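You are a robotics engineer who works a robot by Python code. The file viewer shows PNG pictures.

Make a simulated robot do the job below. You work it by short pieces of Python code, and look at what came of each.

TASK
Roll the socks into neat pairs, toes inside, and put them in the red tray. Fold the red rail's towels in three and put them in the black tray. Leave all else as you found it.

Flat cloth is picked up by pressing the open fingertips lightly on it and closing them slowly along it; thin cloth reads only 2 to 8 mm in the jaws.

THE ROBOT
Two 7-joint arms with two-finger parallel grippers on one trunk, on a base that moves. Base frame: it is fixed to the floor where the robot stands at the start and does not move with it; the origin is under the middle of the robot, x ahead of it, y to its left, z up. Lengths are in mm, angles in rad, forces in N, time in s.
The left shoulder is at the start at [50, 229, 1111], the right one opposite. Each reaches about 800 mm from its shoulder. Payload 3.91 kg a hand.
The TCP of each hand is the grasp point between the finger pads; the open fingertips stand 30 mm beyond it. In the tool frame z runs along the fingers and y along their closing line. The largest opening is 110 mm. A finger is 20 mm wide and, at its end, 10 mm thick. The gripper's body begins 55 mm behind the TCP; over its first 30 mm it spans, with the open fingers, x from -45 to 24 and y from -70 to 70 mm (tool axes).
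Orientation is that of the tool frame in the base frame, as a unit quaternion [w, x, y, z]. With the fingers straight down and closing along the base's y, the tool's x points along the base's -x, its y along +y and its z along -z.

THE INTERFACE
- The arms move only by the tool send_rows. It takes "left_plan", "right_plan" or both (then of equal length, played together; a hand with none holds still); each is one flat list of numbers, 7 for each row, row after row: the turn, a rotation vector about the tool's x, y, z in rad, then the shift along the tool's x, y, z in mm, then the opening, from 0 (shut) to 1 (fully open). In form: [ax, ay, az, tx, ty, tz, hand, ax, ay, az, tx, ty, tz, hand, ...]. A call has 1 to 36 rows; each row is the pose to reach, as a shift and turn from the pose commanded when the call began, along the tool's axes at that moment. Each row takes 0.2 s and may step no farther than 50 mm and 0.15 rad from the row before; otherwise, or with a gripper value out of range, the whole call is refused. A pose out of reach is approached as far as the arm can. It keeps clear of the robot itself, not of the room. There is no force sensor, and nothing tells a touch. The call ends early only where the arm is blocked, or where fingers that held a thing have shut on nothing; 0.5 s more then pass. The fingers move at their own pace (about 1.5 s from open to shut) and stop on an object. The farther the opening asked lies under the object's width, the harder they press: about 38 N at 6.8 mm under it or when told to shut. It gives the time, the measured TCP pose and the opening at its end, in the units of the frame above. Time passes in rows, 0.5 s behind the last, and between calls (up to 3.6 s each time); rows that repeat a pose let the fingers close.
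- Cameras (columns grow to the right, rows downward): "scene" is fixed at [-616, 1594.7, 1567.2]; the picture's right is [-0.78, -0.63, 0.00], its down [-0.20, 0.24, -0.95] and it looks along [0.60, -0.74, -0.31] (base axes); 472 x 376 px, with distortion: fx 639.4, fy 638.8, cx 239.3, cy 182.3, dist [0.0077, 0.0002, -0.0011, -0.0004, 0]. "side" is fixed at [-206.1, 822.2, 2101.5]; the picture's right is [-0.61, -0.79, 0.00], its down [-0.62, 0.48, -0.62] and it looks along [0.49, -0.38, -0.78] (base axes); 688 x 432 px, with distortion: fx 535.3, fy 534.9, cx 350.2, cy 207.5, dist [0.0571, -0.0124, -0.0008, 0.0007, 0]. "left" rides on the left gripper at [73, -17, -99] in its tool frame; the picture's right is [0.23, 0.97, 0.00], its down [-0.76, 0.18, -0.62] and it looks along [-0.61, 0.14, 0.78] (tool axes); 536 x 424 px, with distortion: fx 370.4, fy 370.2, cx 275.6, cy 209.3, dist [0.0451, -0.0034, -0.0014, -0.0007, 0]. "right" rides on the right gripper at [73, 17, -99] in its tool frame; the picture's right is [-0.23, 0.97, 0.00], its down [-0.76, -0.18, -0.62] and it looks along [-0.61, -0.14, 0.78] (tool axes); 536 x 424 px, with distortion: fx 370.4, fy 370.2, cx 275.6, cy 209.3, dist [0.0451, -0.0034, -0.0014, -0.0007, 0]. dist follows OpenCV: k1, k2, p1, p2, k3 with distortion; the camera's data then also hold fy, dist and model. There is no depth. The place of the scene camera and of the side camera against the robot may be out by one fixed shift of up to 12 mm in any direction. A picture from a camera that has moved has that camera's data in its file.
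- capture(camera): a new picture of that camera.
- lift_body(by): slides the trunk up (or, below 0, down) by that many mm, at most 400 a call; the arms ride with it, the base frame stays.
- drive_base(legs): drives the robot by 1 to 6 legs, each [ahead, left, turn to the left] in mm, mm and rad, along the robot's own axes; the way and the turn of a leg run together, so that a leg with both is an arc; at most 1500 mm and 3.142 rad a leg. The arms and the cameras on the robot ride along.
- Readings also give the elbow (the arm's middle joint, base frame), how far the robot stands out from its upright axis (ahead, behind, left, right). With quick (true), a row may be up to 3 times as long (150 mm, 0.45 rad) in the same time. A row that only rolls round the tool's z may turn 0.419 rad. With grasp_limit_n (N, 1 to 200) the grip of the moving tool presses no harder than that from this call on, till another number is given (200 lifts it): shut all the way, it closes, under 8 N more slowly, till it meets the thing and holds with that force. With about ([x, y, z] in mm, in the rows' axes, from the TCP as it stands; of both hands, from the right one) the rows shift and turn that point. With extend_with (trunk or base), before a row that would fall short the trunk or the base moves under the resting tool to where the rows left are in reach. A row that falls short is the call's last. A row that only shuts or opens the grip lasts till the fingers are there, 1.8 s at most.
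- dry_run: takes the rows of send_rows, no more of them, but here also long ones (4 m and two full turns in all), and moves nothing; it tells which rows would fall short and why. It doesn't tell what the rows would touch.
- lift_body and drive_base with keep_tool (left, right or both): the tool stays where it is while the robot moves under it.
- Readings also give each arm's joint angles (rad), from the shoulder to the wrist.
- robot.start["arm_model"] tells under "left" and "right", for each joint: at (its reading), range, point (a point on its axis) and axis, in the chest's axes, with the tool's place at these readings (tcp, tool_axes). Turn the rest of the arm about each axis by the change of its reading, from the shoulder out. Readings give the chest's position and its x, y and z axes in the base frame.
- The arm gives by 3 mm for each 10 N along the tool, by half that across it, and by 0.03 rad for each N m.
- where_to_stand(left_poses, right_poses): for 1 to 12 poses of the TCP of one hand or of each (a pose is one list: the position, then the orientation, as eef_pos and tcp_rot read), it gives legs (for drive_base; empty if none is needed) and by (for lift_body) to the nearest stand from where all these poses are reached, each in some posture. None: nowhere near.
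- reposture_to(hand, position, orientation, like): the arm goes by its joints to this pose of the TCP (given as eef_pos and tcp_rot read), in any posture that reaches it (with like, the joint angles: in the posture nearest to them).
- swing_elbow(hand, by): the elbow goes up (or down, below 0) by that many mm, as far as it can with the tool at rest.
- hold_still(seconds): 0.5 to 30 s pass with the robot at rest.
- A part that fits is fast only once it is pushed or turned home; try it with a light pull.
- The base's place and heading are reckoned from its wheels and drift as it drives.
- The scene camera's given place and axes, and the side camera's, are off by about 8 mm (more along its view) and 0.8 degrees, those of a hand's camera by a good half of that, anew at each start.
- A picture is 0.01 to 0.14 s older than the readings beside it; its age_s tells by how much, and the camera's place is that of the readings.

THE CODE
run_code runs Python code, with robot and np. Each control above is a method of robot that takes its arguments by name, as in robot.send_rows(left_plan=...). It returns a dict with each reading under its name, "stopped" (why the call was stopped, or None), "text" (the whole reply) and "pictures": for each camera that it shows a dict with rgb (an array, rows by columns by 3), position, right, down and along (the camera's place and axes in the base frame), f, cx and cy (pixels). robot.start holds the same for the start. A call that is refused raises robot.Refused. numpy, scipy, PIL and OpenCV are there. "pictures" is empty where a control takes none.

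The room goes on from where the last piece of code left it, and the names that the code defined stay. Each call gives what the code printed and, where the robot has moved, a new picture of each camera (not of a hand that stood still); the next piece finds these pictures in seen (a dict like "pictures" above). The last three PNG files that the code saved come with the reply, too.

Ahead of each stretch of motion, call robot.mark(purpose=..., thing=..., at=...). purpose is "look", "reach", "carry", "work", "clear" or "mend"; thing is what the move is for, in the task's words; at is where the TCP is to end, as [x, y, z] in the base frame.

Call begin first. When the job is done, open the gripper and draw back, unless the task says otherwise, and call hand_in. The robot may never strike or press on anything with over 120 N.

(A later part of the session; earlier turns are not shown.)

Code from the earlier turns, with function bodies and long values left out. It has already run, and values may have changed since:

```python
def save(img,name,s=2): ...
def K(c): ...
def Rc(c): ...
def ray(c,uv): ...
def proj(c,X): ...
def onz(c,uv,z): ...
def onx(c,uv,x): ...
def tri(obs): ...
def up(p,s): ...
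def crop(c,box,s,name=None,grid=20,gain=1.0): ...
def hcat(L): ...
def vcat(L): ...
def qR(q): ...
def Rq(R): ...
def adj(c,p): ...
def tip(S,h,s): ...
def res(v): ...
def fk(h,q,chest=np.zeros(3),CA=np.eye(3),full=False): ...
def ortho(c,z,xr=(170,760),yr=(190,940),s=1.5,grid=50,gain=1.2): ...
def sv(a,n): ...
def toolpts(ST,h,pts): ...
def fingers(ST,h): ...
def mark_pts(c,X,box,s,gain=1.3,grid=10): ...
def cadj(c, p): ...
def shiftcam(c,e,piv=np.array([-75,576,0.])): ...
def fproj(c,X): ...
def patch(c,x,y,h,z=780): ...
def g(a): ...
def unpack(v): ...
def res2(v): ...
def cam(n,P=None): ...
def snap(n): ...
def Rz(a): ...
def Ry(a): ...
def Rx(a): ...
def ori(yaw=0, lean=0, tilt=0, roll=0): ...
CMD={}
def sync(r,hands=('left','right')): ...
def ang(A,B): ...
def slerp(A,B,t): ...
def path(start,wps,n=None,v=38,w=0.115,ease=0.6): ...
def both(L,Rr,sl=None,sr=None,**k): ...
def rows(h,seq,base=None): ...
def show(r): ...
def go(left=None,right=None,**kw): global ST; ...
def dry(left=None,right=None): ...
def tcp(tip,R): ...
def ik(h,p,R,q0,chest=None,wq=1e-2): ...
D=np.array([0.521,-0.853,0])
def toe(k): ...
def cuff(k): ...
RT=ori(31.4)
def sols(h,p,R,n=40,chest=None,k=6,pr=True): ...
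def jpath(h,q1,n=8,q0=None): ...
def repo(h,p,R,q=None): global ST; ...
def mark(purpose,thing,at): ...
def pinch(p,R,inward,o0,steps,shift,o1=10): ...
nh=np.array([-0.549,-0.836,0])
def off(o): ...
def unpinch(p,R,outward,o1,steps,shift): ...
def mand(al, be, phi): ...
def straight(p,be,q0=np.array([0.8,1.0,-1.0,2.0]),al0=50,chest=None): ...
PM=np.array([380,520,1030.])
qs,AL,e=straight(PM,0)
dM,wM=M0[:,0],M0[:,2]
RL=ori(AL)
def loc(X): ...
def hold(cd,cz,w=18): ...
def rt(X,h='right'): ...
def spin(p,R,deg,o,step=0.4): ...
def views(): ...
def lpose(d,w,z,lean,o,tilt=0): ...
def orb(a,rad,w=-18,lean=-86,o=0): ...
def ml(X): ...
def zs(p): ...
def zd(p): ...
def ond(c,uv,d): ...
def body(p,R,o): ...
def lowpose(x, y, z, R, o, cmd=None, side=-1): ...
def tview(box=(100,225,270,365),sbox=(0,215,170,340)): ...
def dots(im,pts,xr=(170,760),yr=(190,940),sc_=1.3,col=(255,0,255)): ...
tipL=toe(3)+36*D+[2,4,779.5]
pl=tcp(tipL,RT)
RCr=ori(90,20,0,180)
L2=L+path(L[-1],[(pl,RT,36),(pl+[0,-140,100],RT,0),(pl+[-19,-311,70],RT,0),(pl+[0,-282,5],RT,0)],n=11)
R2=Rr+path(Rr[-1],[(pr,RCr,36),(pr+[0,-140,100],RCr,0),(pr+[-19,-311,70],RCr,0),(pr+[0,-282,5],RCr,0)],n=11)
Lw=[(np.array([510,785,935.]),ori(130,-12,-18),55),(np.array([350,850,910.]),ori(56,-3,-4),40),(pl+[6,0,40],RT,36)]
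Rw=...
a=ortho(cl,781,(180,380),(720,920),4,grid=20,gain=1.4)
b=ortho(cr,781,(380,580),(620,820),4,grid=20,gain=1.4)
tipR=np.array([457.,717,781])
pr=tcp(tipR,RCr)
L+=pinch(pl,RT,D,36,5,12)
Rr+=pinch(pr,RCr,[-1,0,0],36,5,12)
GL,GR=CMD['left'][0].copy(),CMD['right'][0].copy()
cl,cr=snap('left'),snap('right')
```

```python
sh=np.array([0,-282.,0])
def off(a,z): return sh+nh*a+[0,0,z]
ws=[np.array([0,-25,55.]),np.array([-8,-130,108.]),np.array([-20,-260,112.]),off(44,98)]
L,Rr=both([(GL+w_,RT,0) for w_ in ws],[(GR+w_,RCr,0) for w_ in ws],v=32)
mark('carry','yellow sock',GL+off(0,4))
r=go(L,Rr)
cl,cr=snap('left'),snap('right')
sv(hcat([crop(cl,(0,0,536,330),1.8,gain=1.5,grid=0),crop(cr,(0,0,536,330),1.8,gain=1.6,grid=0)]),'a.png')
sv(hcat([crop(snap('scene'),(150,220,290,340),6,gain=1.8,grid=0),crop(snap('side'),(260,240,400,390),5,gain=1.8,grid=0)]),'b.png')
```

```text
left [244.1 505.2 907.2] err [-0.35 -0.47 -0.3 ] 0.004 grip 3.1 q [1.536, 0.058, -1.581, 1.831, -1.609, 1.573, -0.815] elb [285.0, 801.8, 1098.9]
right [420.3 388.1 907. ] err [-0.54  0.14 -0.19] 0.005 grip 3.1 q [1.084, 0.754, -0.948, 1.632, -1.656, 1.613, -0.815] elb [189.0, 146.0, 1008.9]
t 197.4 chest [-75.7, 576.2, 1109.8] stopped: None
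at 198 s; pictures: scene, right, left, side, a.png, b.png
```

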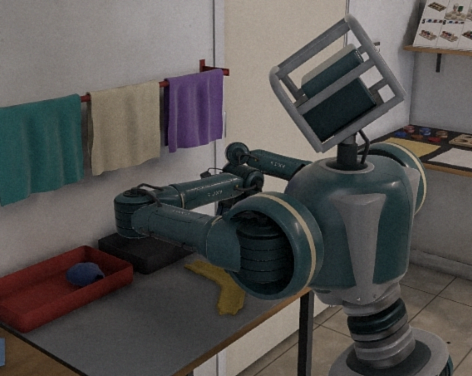

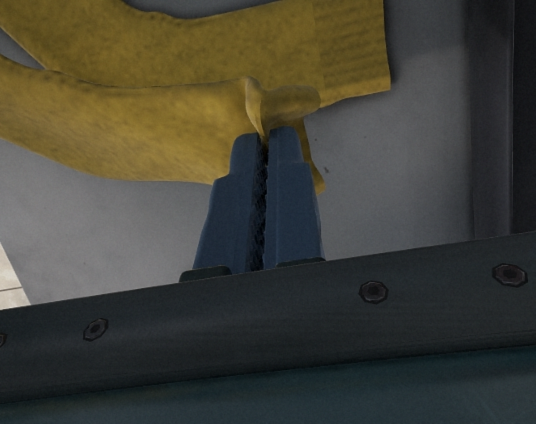

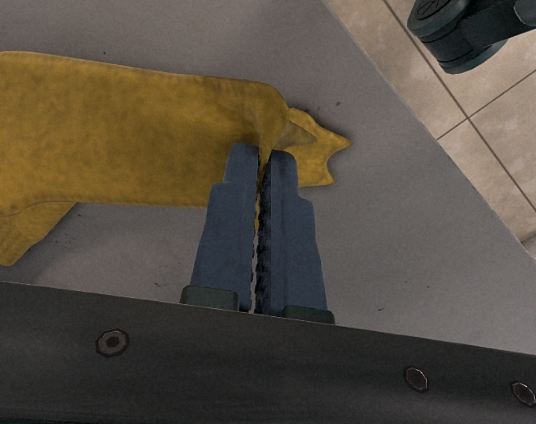

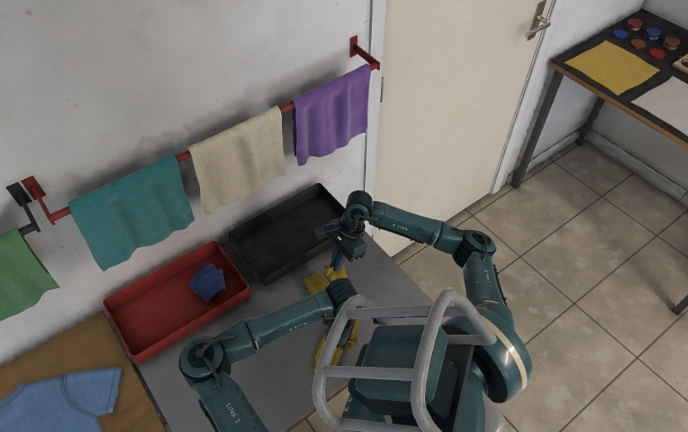

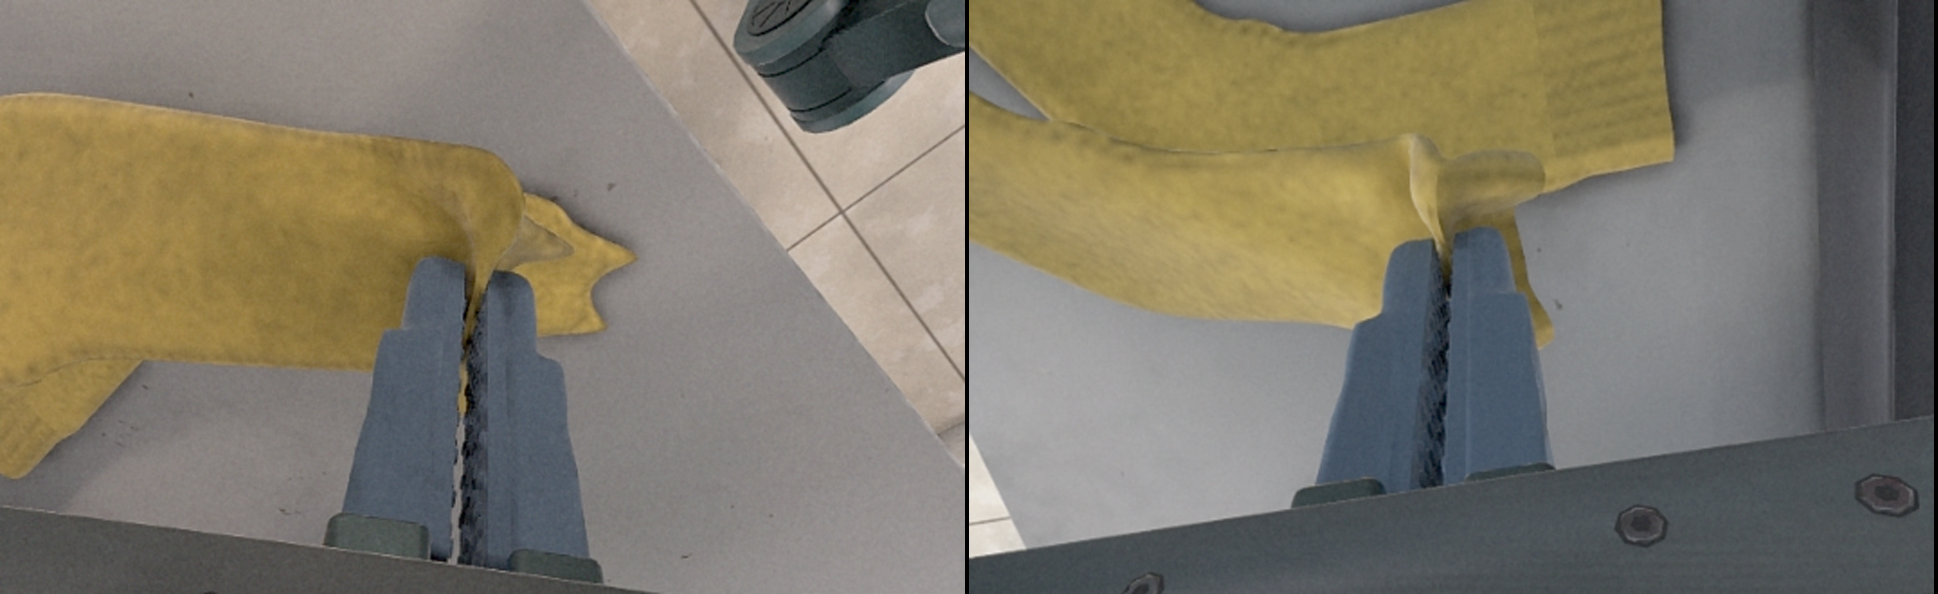

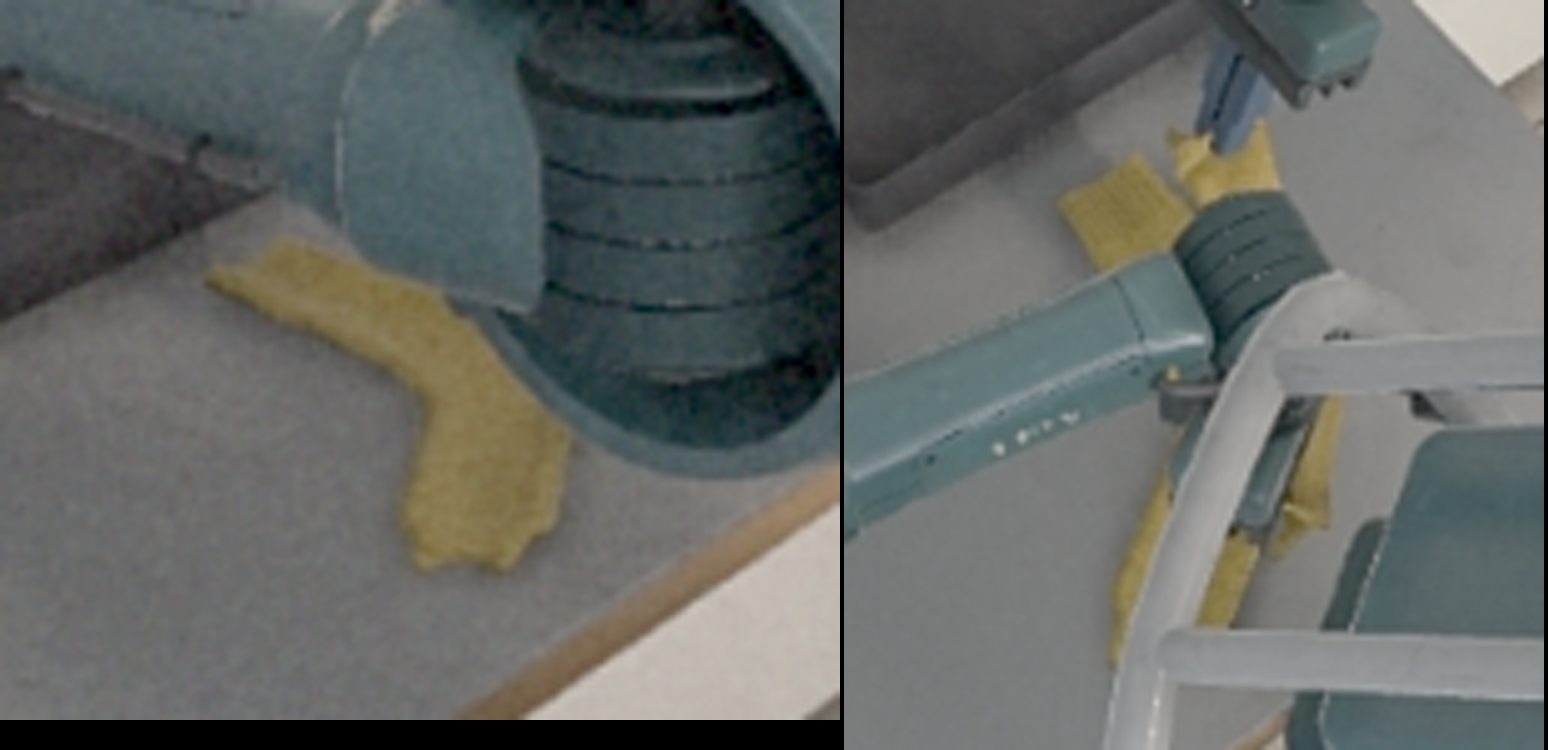

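```python
xr,yr=(200,520),(330,620)
a=ortho(cl,781,xr,yr,3,grid=20,gain=1.4); b=ortho(cr,781,xr,yr,3,grid=20,gain=1.4)
for im in (a,b): dots(im,[toe(1),cuff(1)],xr,yr,3)
sv(hcat([a,b]),'a.png')
for z in (781,800,820,840): print(z,onz(cl,(15,52),z))
```

```text
781 [331.49 397.59 781.  ]
800 [318.8  402.48 800.  ]
820 [305.45 407.63 820.  ]
840 [292.09 412.78 840.  ]
at 198 s; pictures: a.png
```

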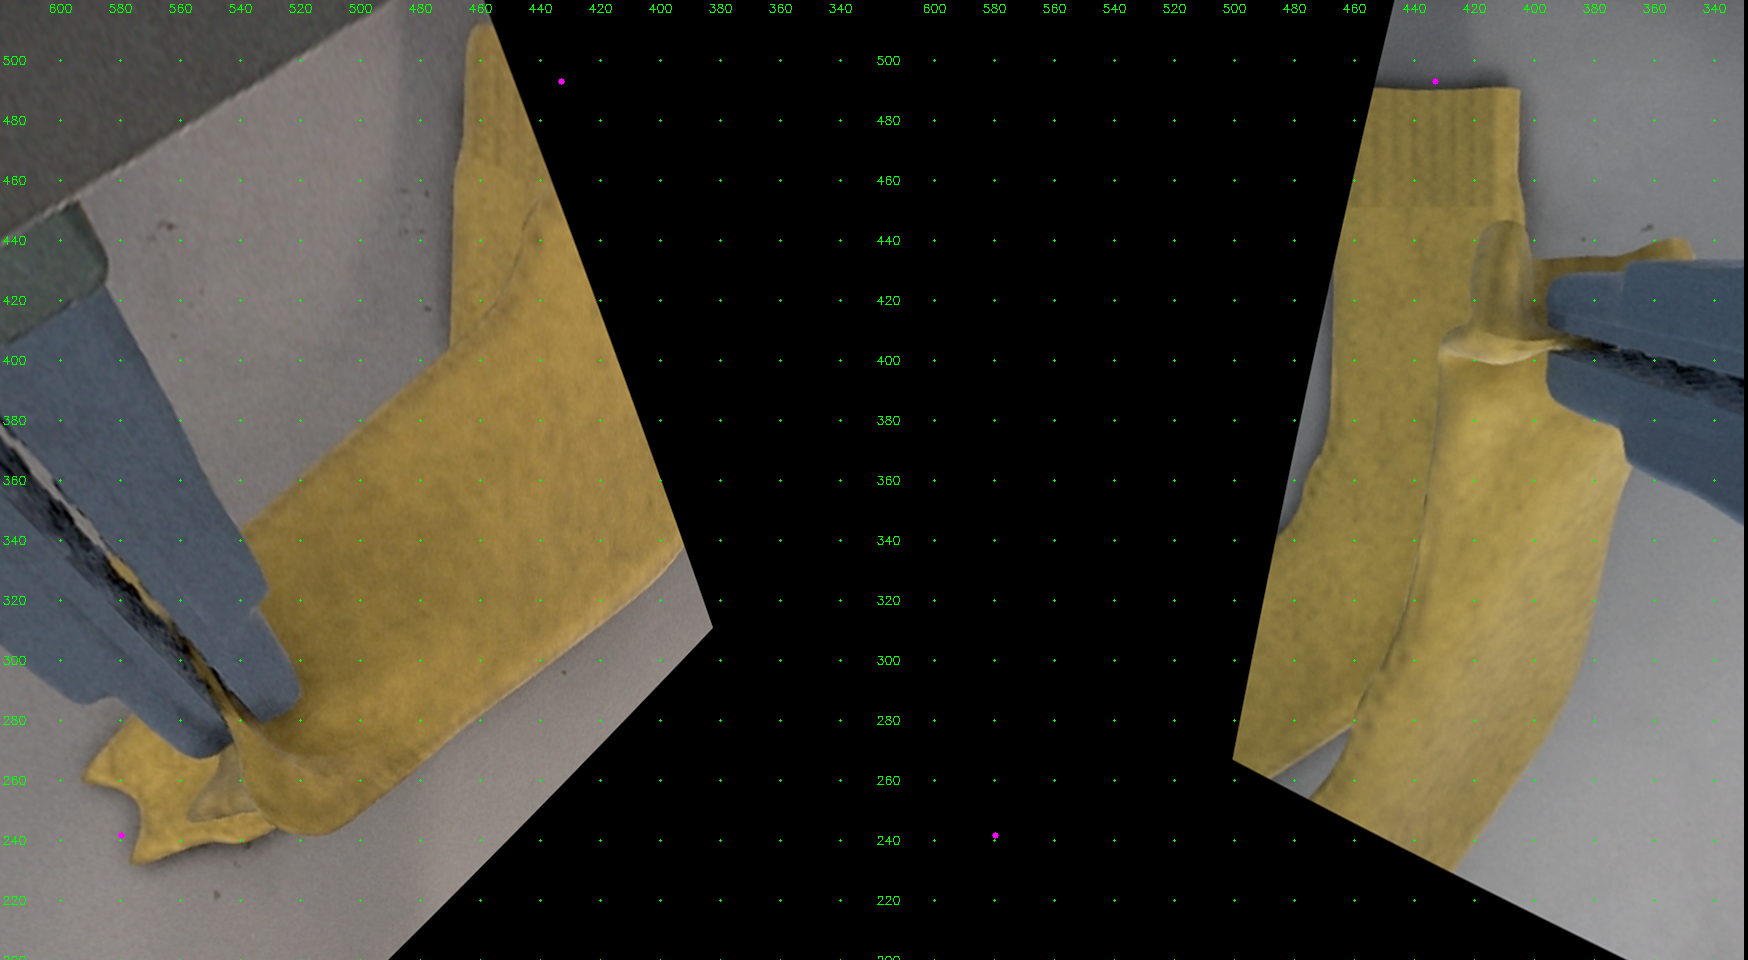

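```python
dl=np.array([2.5,1.5,0]); dr=np.array([0,2.5,0])
ws=[off(41,74),off(26,56),off(10,32),off(0,4)]
L,Rr=both([(GL+dl+w_,RT,0) for w_ in ws],[(GR+dr+w_,RCr,0) for w_ in ws],n=8)
mark('carry','yellow sock',L[-1][0])
L+=unpinch(L[-1][0],RT,-D,36,4,13); Rr+=unpinch(Rr[-1][0],RCr,[1,0,0],36,4,13)
r=go(L,Rr)
cl,cr=snap('left'),snap('right')
sv(hcat([crop(cl,(0,0,536,330),1.8,gain=1.5,grid=0),crop(cr,(0,0,536,330),1.8,gain=1.6,grid=0)]),'a.png')
sv(hcat([crop(snap('scene'),(150,220,290,340),6,gain=1.8,grid=0),crop(snap('side'),(260,240,400,390),5,gain=1.8,grid=0)]),'b.png')
```

```text
left [264.1 555.1 813.9] err [-0.23  0.05  0.4 ] 0.004 grip 35.7 q [1.398, 0.215, -1.745, 1.861, -1.799, 1.421, -0.913] elb [275.9, 851.1, 1053.0]
right [458.2 427.5 814.2] err [0.2  0.26 1.01] 0.004 grip 35.7 q [1.018, 0.567, -1.047, 1.367, -1.785, 1.445, -0.929] elb [210.1, 195.0, 976.0]
t 200.8 chest [-76.0, 576.0, 1109.8] stopped: None
at 201 s; pictures: scene, right, left, side, a.png, b.png
```

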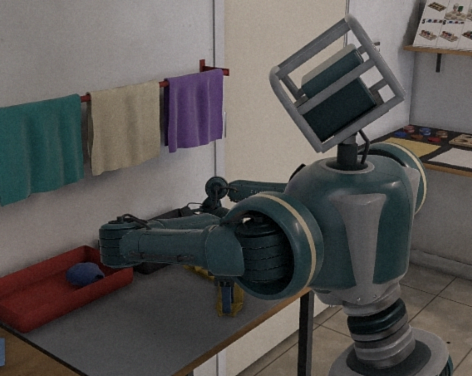

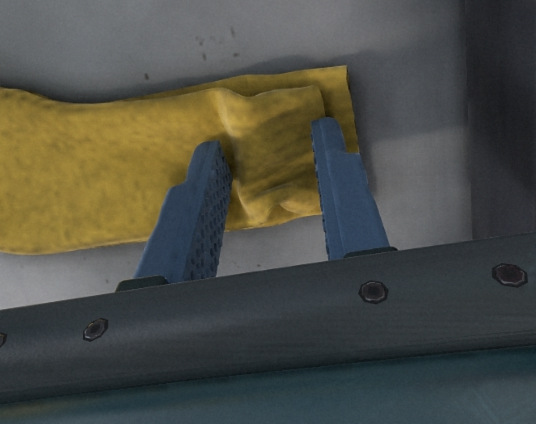

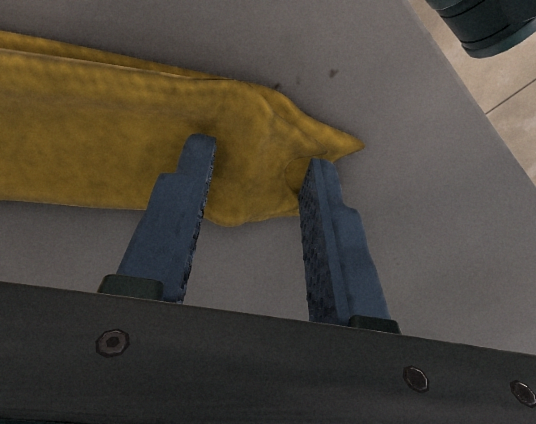

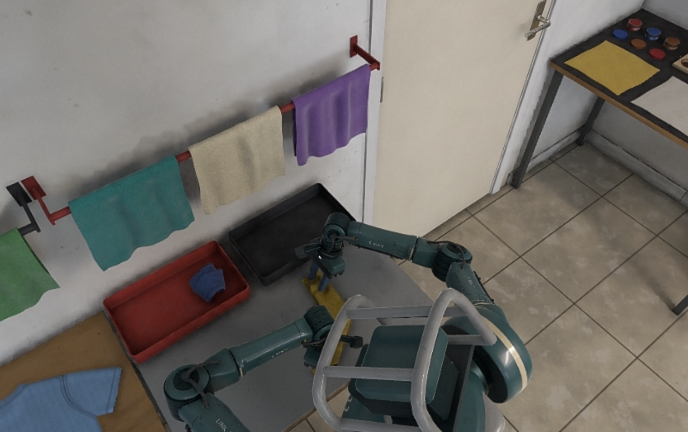

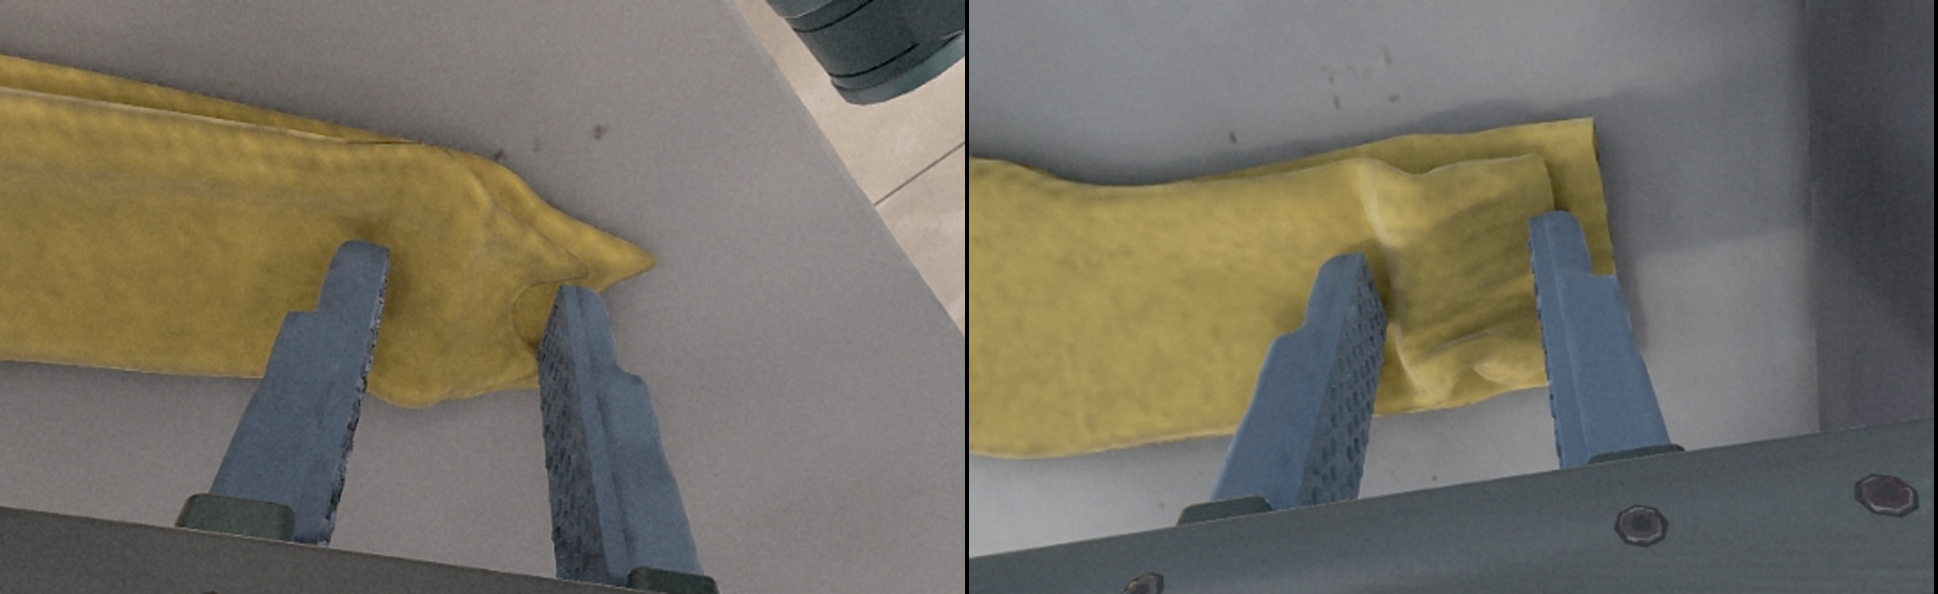

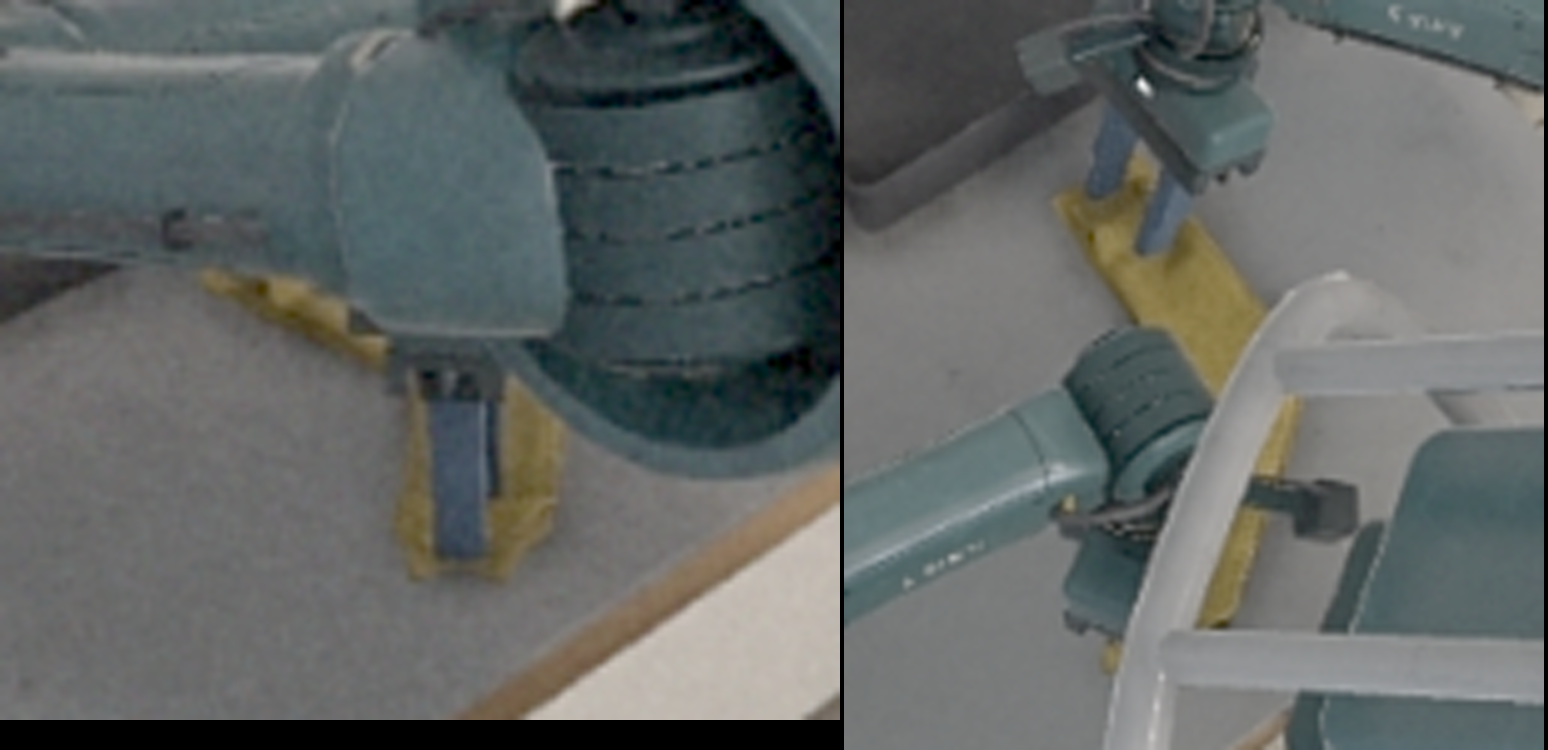

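```python
g2=toe(1)+72*D+[3,5,0]+[2.5,1.5,781.5]
p2=tcp(g2,RT); print(g2)
pL0=CMD['left'][0]; pR0=CMD['right'][0]
L=path(CMD['left'],[(pL0+[0,0,13]+5*D,RT,40),(p2+[0,0,16]-5*D,RT,44),(p2,RT,44)],n=6)
L+=pinch(p2,RT,D,44,7,8)
Rr=path(CMD['right'],[(pR0+[0,-8,35],RCr,34),(np.array([420,340,950.]),ori(80,45,0,180),30)],n=len(L))
r=dry(L,Rr)
if 'every row' in r['text']:
    mark('reach','yellow socks',L[-1][0])
    r=go(L,Rr,grasp_limit_n=20)
    cl,cr=snap('left'),snap('right')
    sv(hcat([crop(cl,(0,0,536,330),1.8,gain=1.5,grid=0),crop(snap('side'),(260,240,400,390),4,gain=1.8,grid=0)]),'a.png')
```

```text
[284.61 524.48 781.5 ]
every row is in reach
left [289.  517.7 814.1] err [0.22 0.04 2.6 ] 0.008 grip 6.3 q [1.395, 0.091, -1.726, 1.667, -1.765, 1.428, -0.991] elb [280.1, 813.1, 1053.0]
right [419.9 340.4 950.9] err [-0.1  0.4  0.9] 0.003 grip 31.8 q [0.866, 0.949, -0.651, 1.641, -1.333, 1.401, -0.906] elb [128.9, 101.9, 999.1]
t 204.1 chest [-76.2, 576.0, 1110.2] stopped: None
at 204 s; pictures: scene, right, left, side, a.png
```

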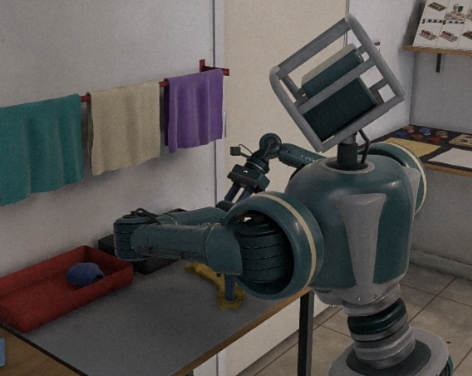

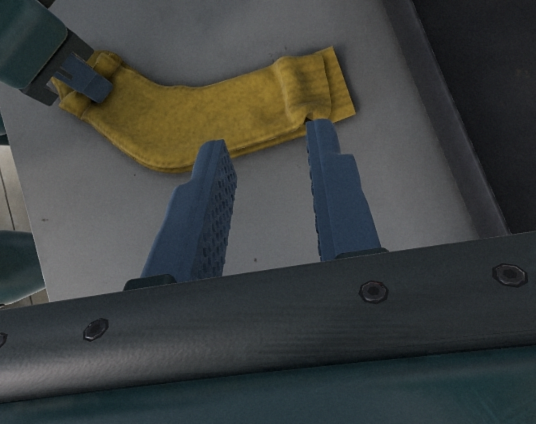

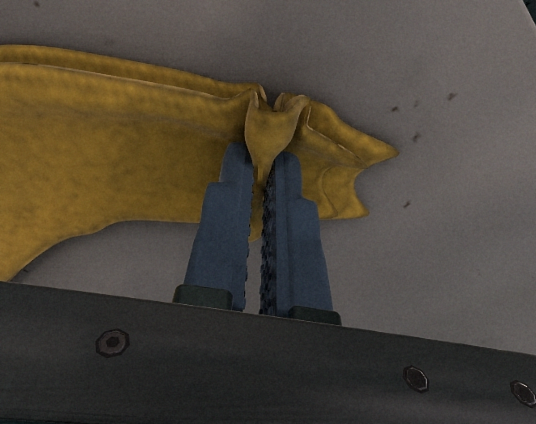

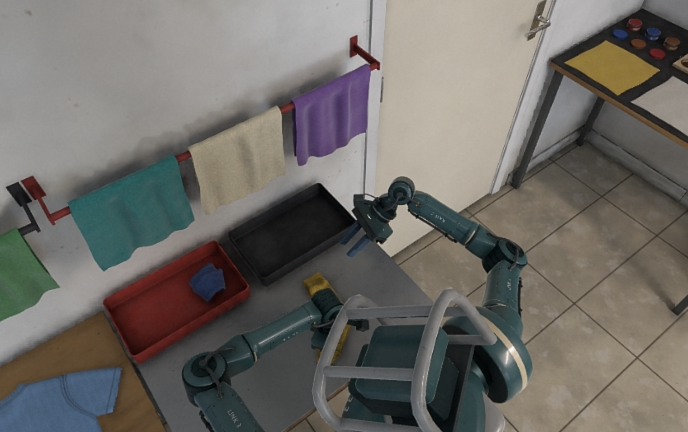

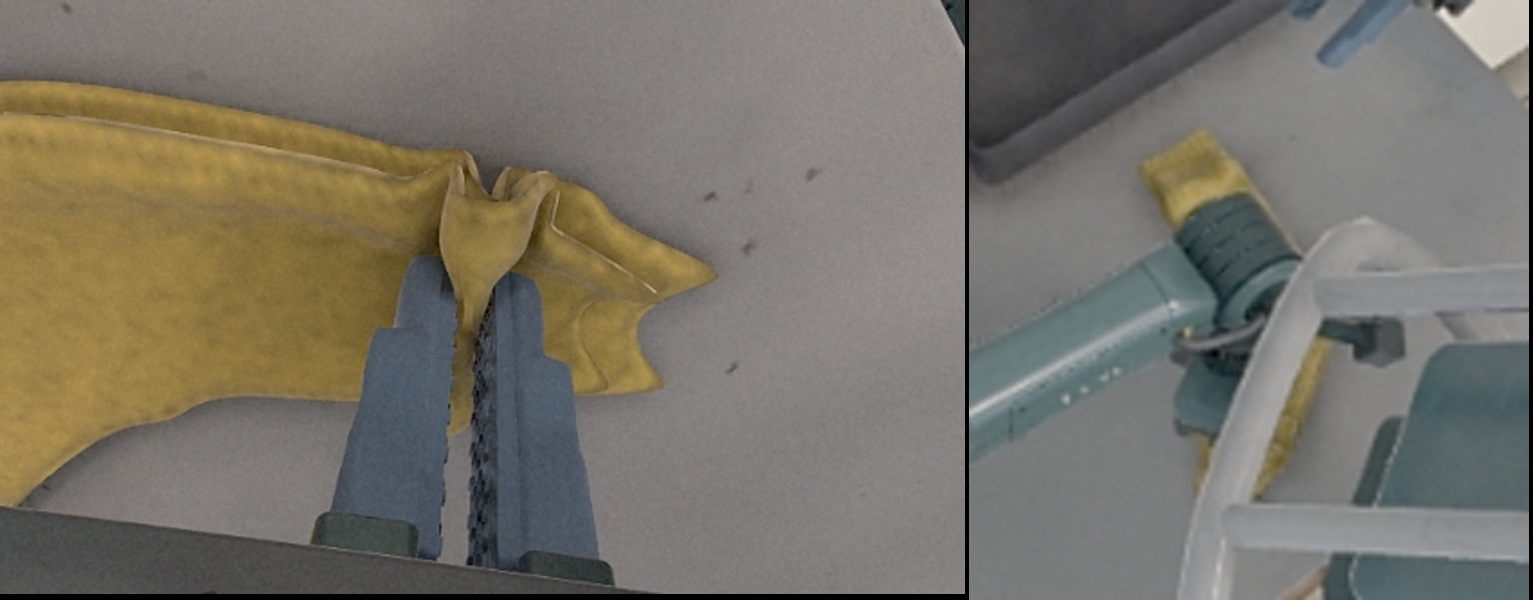

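```python
pL0=CMD['left'][0]
L=path(CMD['left'],[(pL0+[8,-4,70],ori(36),0),(np.array([385,545,1020.]),ori(52),0),(hold(-42,-62,90),RL,0)],v=34)
mark('carry','yellow socks',L[-1][0])
r=go(L)
if r['stopped'] is None and r['left_grip_width']>4:
    mark('reach','toes of the yellow socks',PM)
    r=repo('right',PM,mand(AL,0,70),np.r_[qs,2.3,0,2.5])
cl,cr=views()
```

```text
left [ 458.7  580.1 1122.7] err [-0.03 -0.44  0.7 ] 0.008 grip 5.9 q [1.923, 0.012, -1.471, 0.852, -1.363, 1.88, -1.164] elb [264.9, 789.0, 1218.9]
right [420.6 340.4 951. ] err [0.6 0.4 1. ] 0.005 grip 31.8 q [0.867, 0.948, -0.653, 1.639, -1.335, 1.403, -0.904] elb [130.0, 101.9, 999.0]
t 207.1 chest [-75.8, 575.9, 1110.0] stopped: None
left [ 458.6  580.2 1122.5] err [-0.13 -0.34  0.5 ] 0.004 grip 5.9 q [1.922, 0.014, -1.473, 0.857, -1.365, 1.878, -1.155] elb [264.9, 789.0, 1218.9]
right [ 379.7  519.9 1030.1] err [-0.3 -0.1  0.1] 0.003 grip 31.8 q [1.114, 1.016, -1.328, 2.138, 2.3, -0.002, 2.482] elb [136.9, 94.0, 1036.0]
t 212.3 chest [-75.7, 575.9, 1110.7] stopped: None
at 212 s; pictures: scene, right, left, side, a.png, b.png
```

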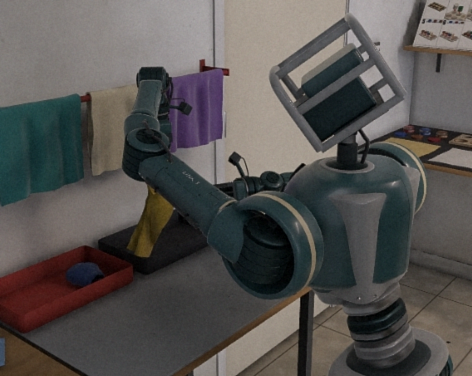

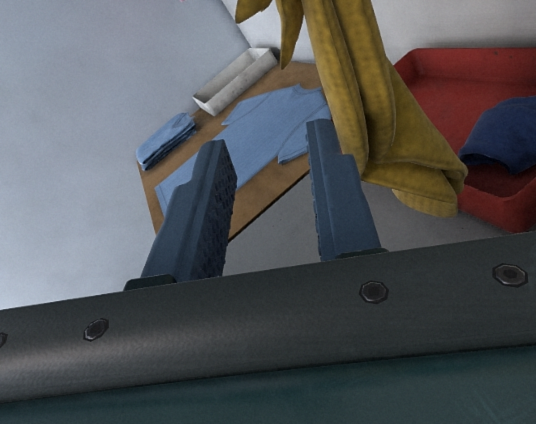

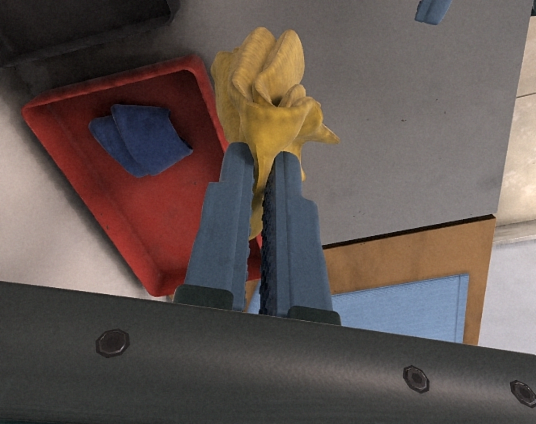

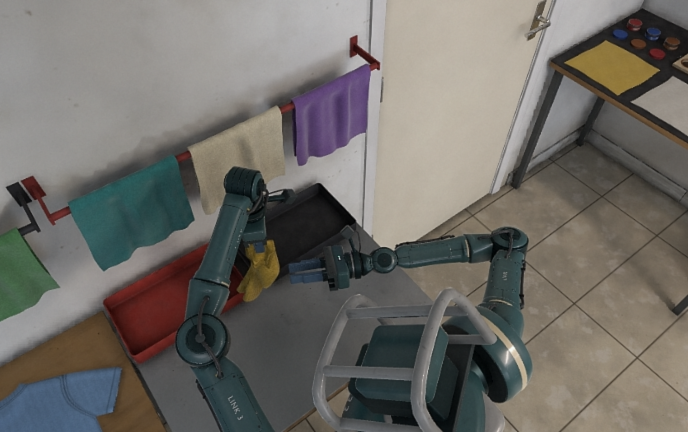

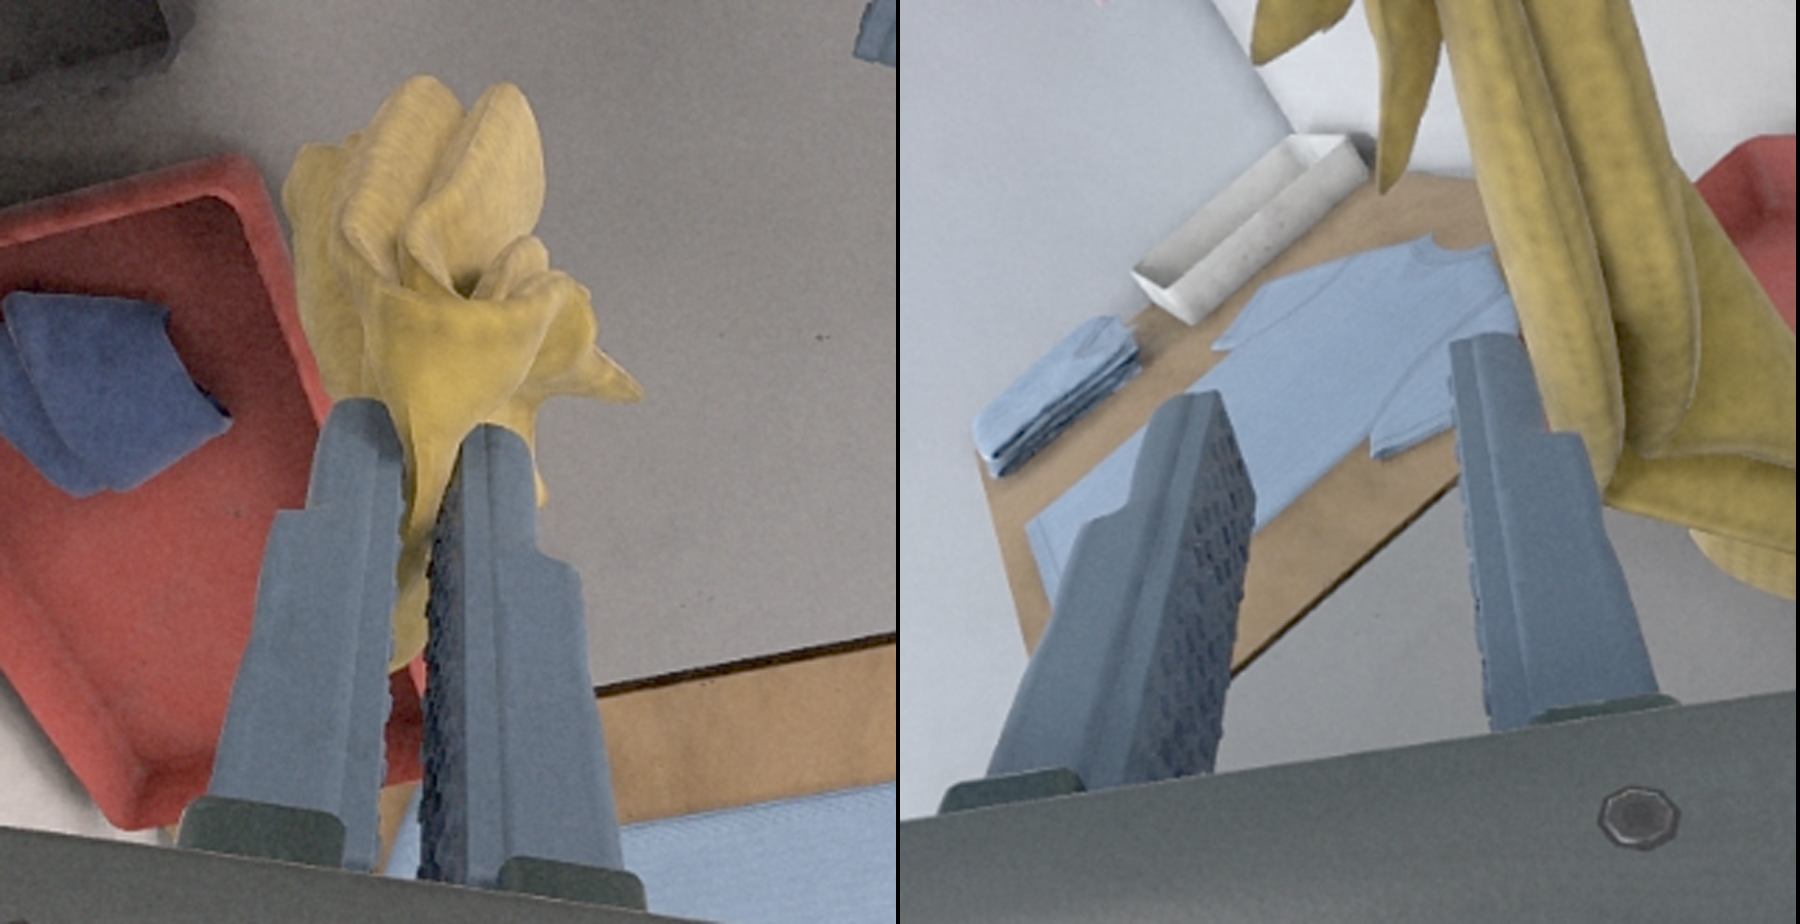

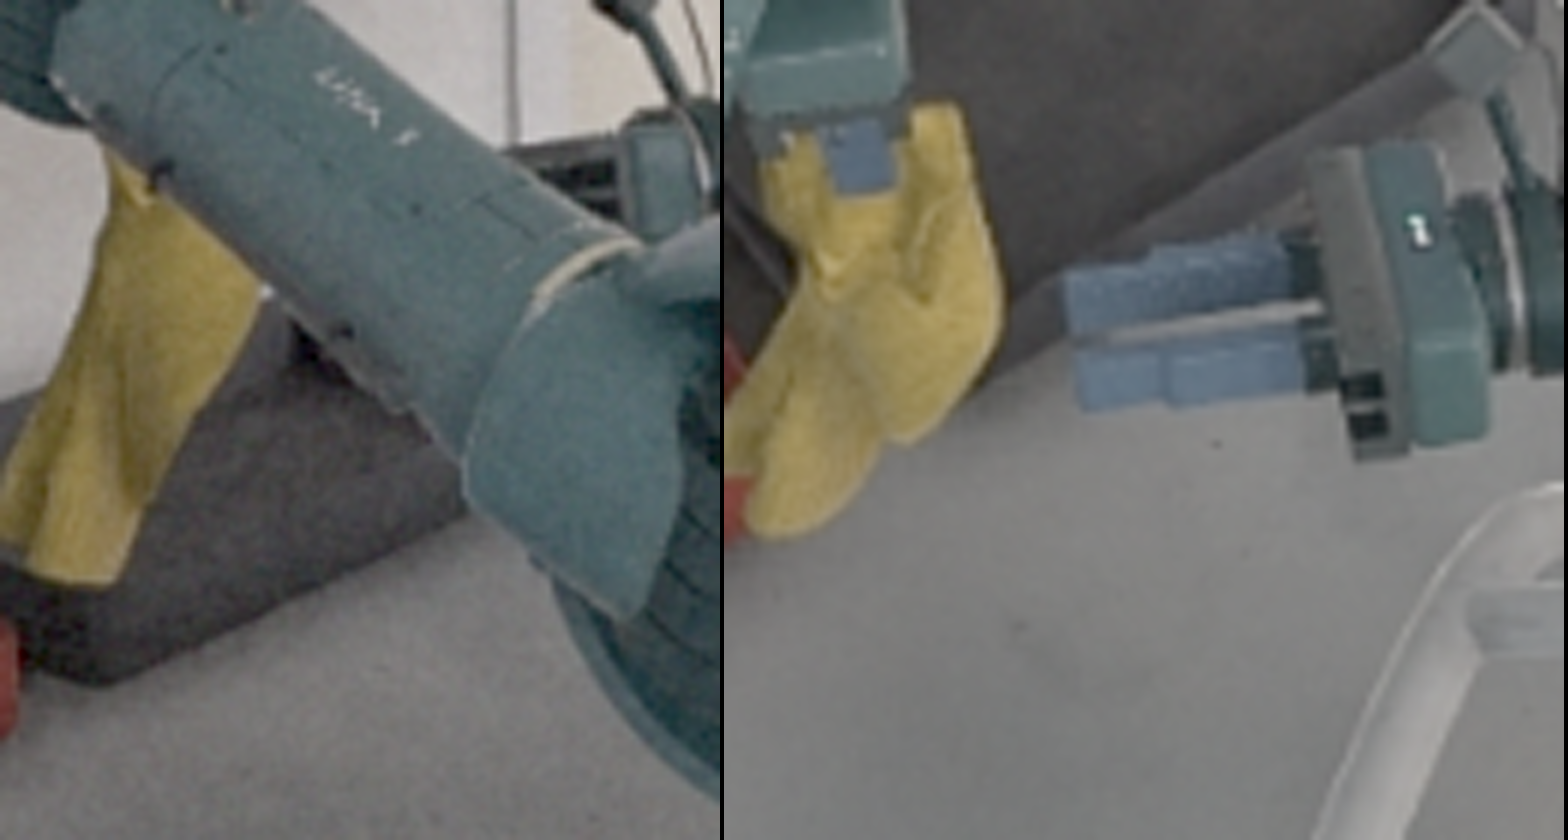

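```python
for ul in ((339,143),(305,180)):
    for ur in ((237,22),(282,68)):
        o_=tri([(cl,ul),(cr,ur)]); X=o_[0] if isinstance(o_,tuple) else o_
        print(ul,ur,ml(X),o_[1] if isinstance(o_,tuple) else '')
sv(hcat([crop(cl,(200,20,360,260),4,gain=1.4),crop(cr,(200,0,480,240),4,gain=1.6)]),'a.png')
```

```text
(339, 143) (237, 22) [ 6.63 85.04 36.25] [array([1.7, 0.3]), array([ 1.5, -0.7])]
(339, 143) (282, 68) [ 3.94 99.87  5.15] [array([-11. ,  -2.7]), array([-10.8,   3.8])]
(305, 180) (237, 22) [  8.34 109.83  32.28] [array([14.7,  1.6]), array([12.7, -7.3])]
(305, 180) (282, 68) [  4.93 135.18  -6.51] [array([1.5, 0.3]), array([ 1.5, -0.7])]
at 212 s; pictures: a.png
```

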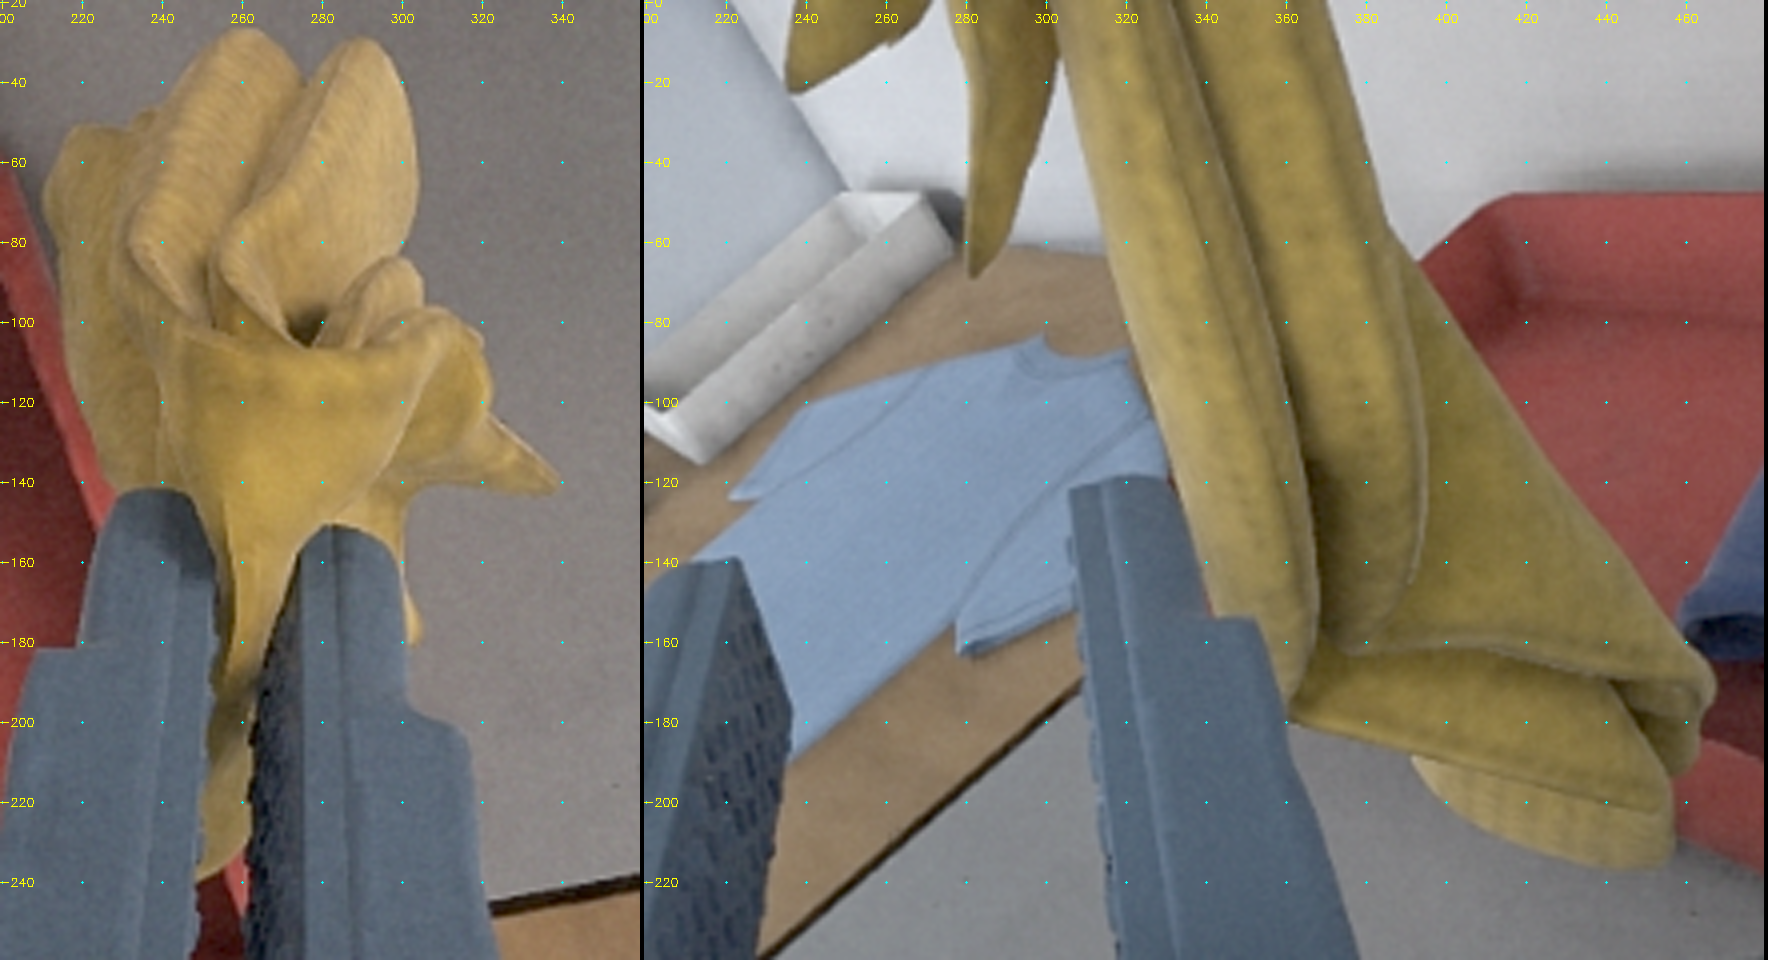

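```python
def onw(c,uv,w):
    d=ray(c,uv); t=(w-(c['position']-PM)@wM)/(d@wM); return ml(c['position']+t*d)
for uv in ((304,0),(316,65),(330,120),(345,160),(361,178),(338,0),(360,100),(367,150),(375,0),(395,110)):
    print(uv,[onw(cr,uv,w).round(0) for w in (50,65,80,100)])
for uv in ((260,27),(290,30),(237,75),(258,80),(302,88),(315,98)):
    print('L',uv,[onw(cl,uv,w).round(0) for w in (50,60,70)])
sd=snap('side'); 
for uv in ((279,268),(278,280),(266,288),(273,241)): print('S',uv,[ml(onz(sd,uv,1030+z)).round(0) for z in (40,0,-40)])
```

```text
(304, 0) [array([38., 50., 34.]), array([37., 65., 31.]), array([36., 80., 28.]), array([ 36., 100.,  25.])]
(316, 65) [array([30., 50., 12.]), array([29., 65.,  7.]), array([28., 80.,  2.]), array([ 26., 100.,  -5.])]
(330, 120) [array([ 24.,  50., -13.]), array([ 22.,  65., -20.]), array([ 20.,  80., -27.]), array([ 18., 100., -37.])]
(345, 160) [array([ 21.,  50., -35.]), array([ 19.,  65., -44.]), array([ 16.,  80., -54.]), array([ 13., 100., -66.])]
(361, 178) [array([ 23.,  50., -48.]), array([ 21.,  65., -59.]), array([ 19.,  80., -70.]), array([ 16., 100., -84.])]
(338, 0) [array([48., 50., 27.]), array([48., 65., 24.]), array([49., 80., 20.]), array([ 49., 100.,  16.])]
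(360, 100) [array([ 39.,  50., -11.]), array([ 39.,  65., -19.]), array([ 38.,  80., -26.]), array([ 38., 100., -35.])]
(367, 150) [array([ 32.,  50., -35.]), array([ 31.,  65., -45.]), array([ 29.,  80., -54.]), array([ 28., 100., -67.])]
(375, 0) [array([59., 50., 20.]), array([61., 65., 16.]), array([62., 80., 12.]), array([ 64., 100.,   6.])]
(395, 110) [array([ 50.,  50., -24.]), array([ 51.,  65., -32.]), array([ 51.,  80., -40.]), array([ 52., 100., -52.])]
L (260, 27) [array([52., 50., 20.]), array([ 51.,  60., -24.]), array([ 50.,  70., -68.])]
L (290, 30) [array([39., 50., 12.]), array([ 34.,  60., -34.]), array([ 30.,  70., -81.])]
L (237, 75) [array([57., 50., 80.]), array([57., 60., 52.]), array([58., 70., 24.])]
L (258, 80) [array([51., 50., 80.]), array([50., 60., 52.]), array([48., 70., 24.])]
L (302, 88) [array([38., 50., 78.]), array([33., 60., 50.]), array([28., 70., 21.])]
L (315, 98) [array([34., 50., 84.]), array([28., 60., 57.]), array([23., 70., 29.])]
S (279, 268) [array([-8., 50., 40.]), array([18., 52.,  0.]), array([ 43.,  53., -40.])]
S (278, 280) [array([-39.,  55.,  40.]), array([-14.,  57.,   0.]), array([ 10.,  58., -40.])]
S (266, 288) [array([-54.,  82.,  40.]), array([-31.,  85.,   0.]), array([ -7.,  88., -40.])]
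S (273, 241) [array([68., 57., 40.]), array([96., 59.,  0.]), array([125.,  61., -40.])]
at 212 s; pictures: none, as the robot has not moved
```

```python
L=path(CMD['left'],[(hold(-51,-68,62),RL,0),(hold(-50,-68,26),RL,0),(hold(-43,-60,21),RL,0),(hold(-36,-48,20),RL,0)],v=16)
mark('work','yellow socks',L[-1][0])
r=go(L)
cl,cr=views()
```

```text
left [ 420.9  520.5 1107.8] err [-0.27 -0.67 -0.2 ] 0.004 grip 5.9 q [1.909, -0.072, -1.457, 0.942, -1.344, 1.838, -0.984] elb [264.1, 762.8, 1214.9]
right [ 380.   519.7 1030.1] err [ 0.  -0.3  0.1] 0.003 grip 31.8 q [1.115, 1.016, -1.328, 2.138, 2.3, -0.002, 2.482] elb [136.9, 94.0, 1036.0]
t 214.2 chest [-75.6, 575.8, 1110.7] stopped: None
at 215 s; pictures: scene, left, side, a.png, b.png
```

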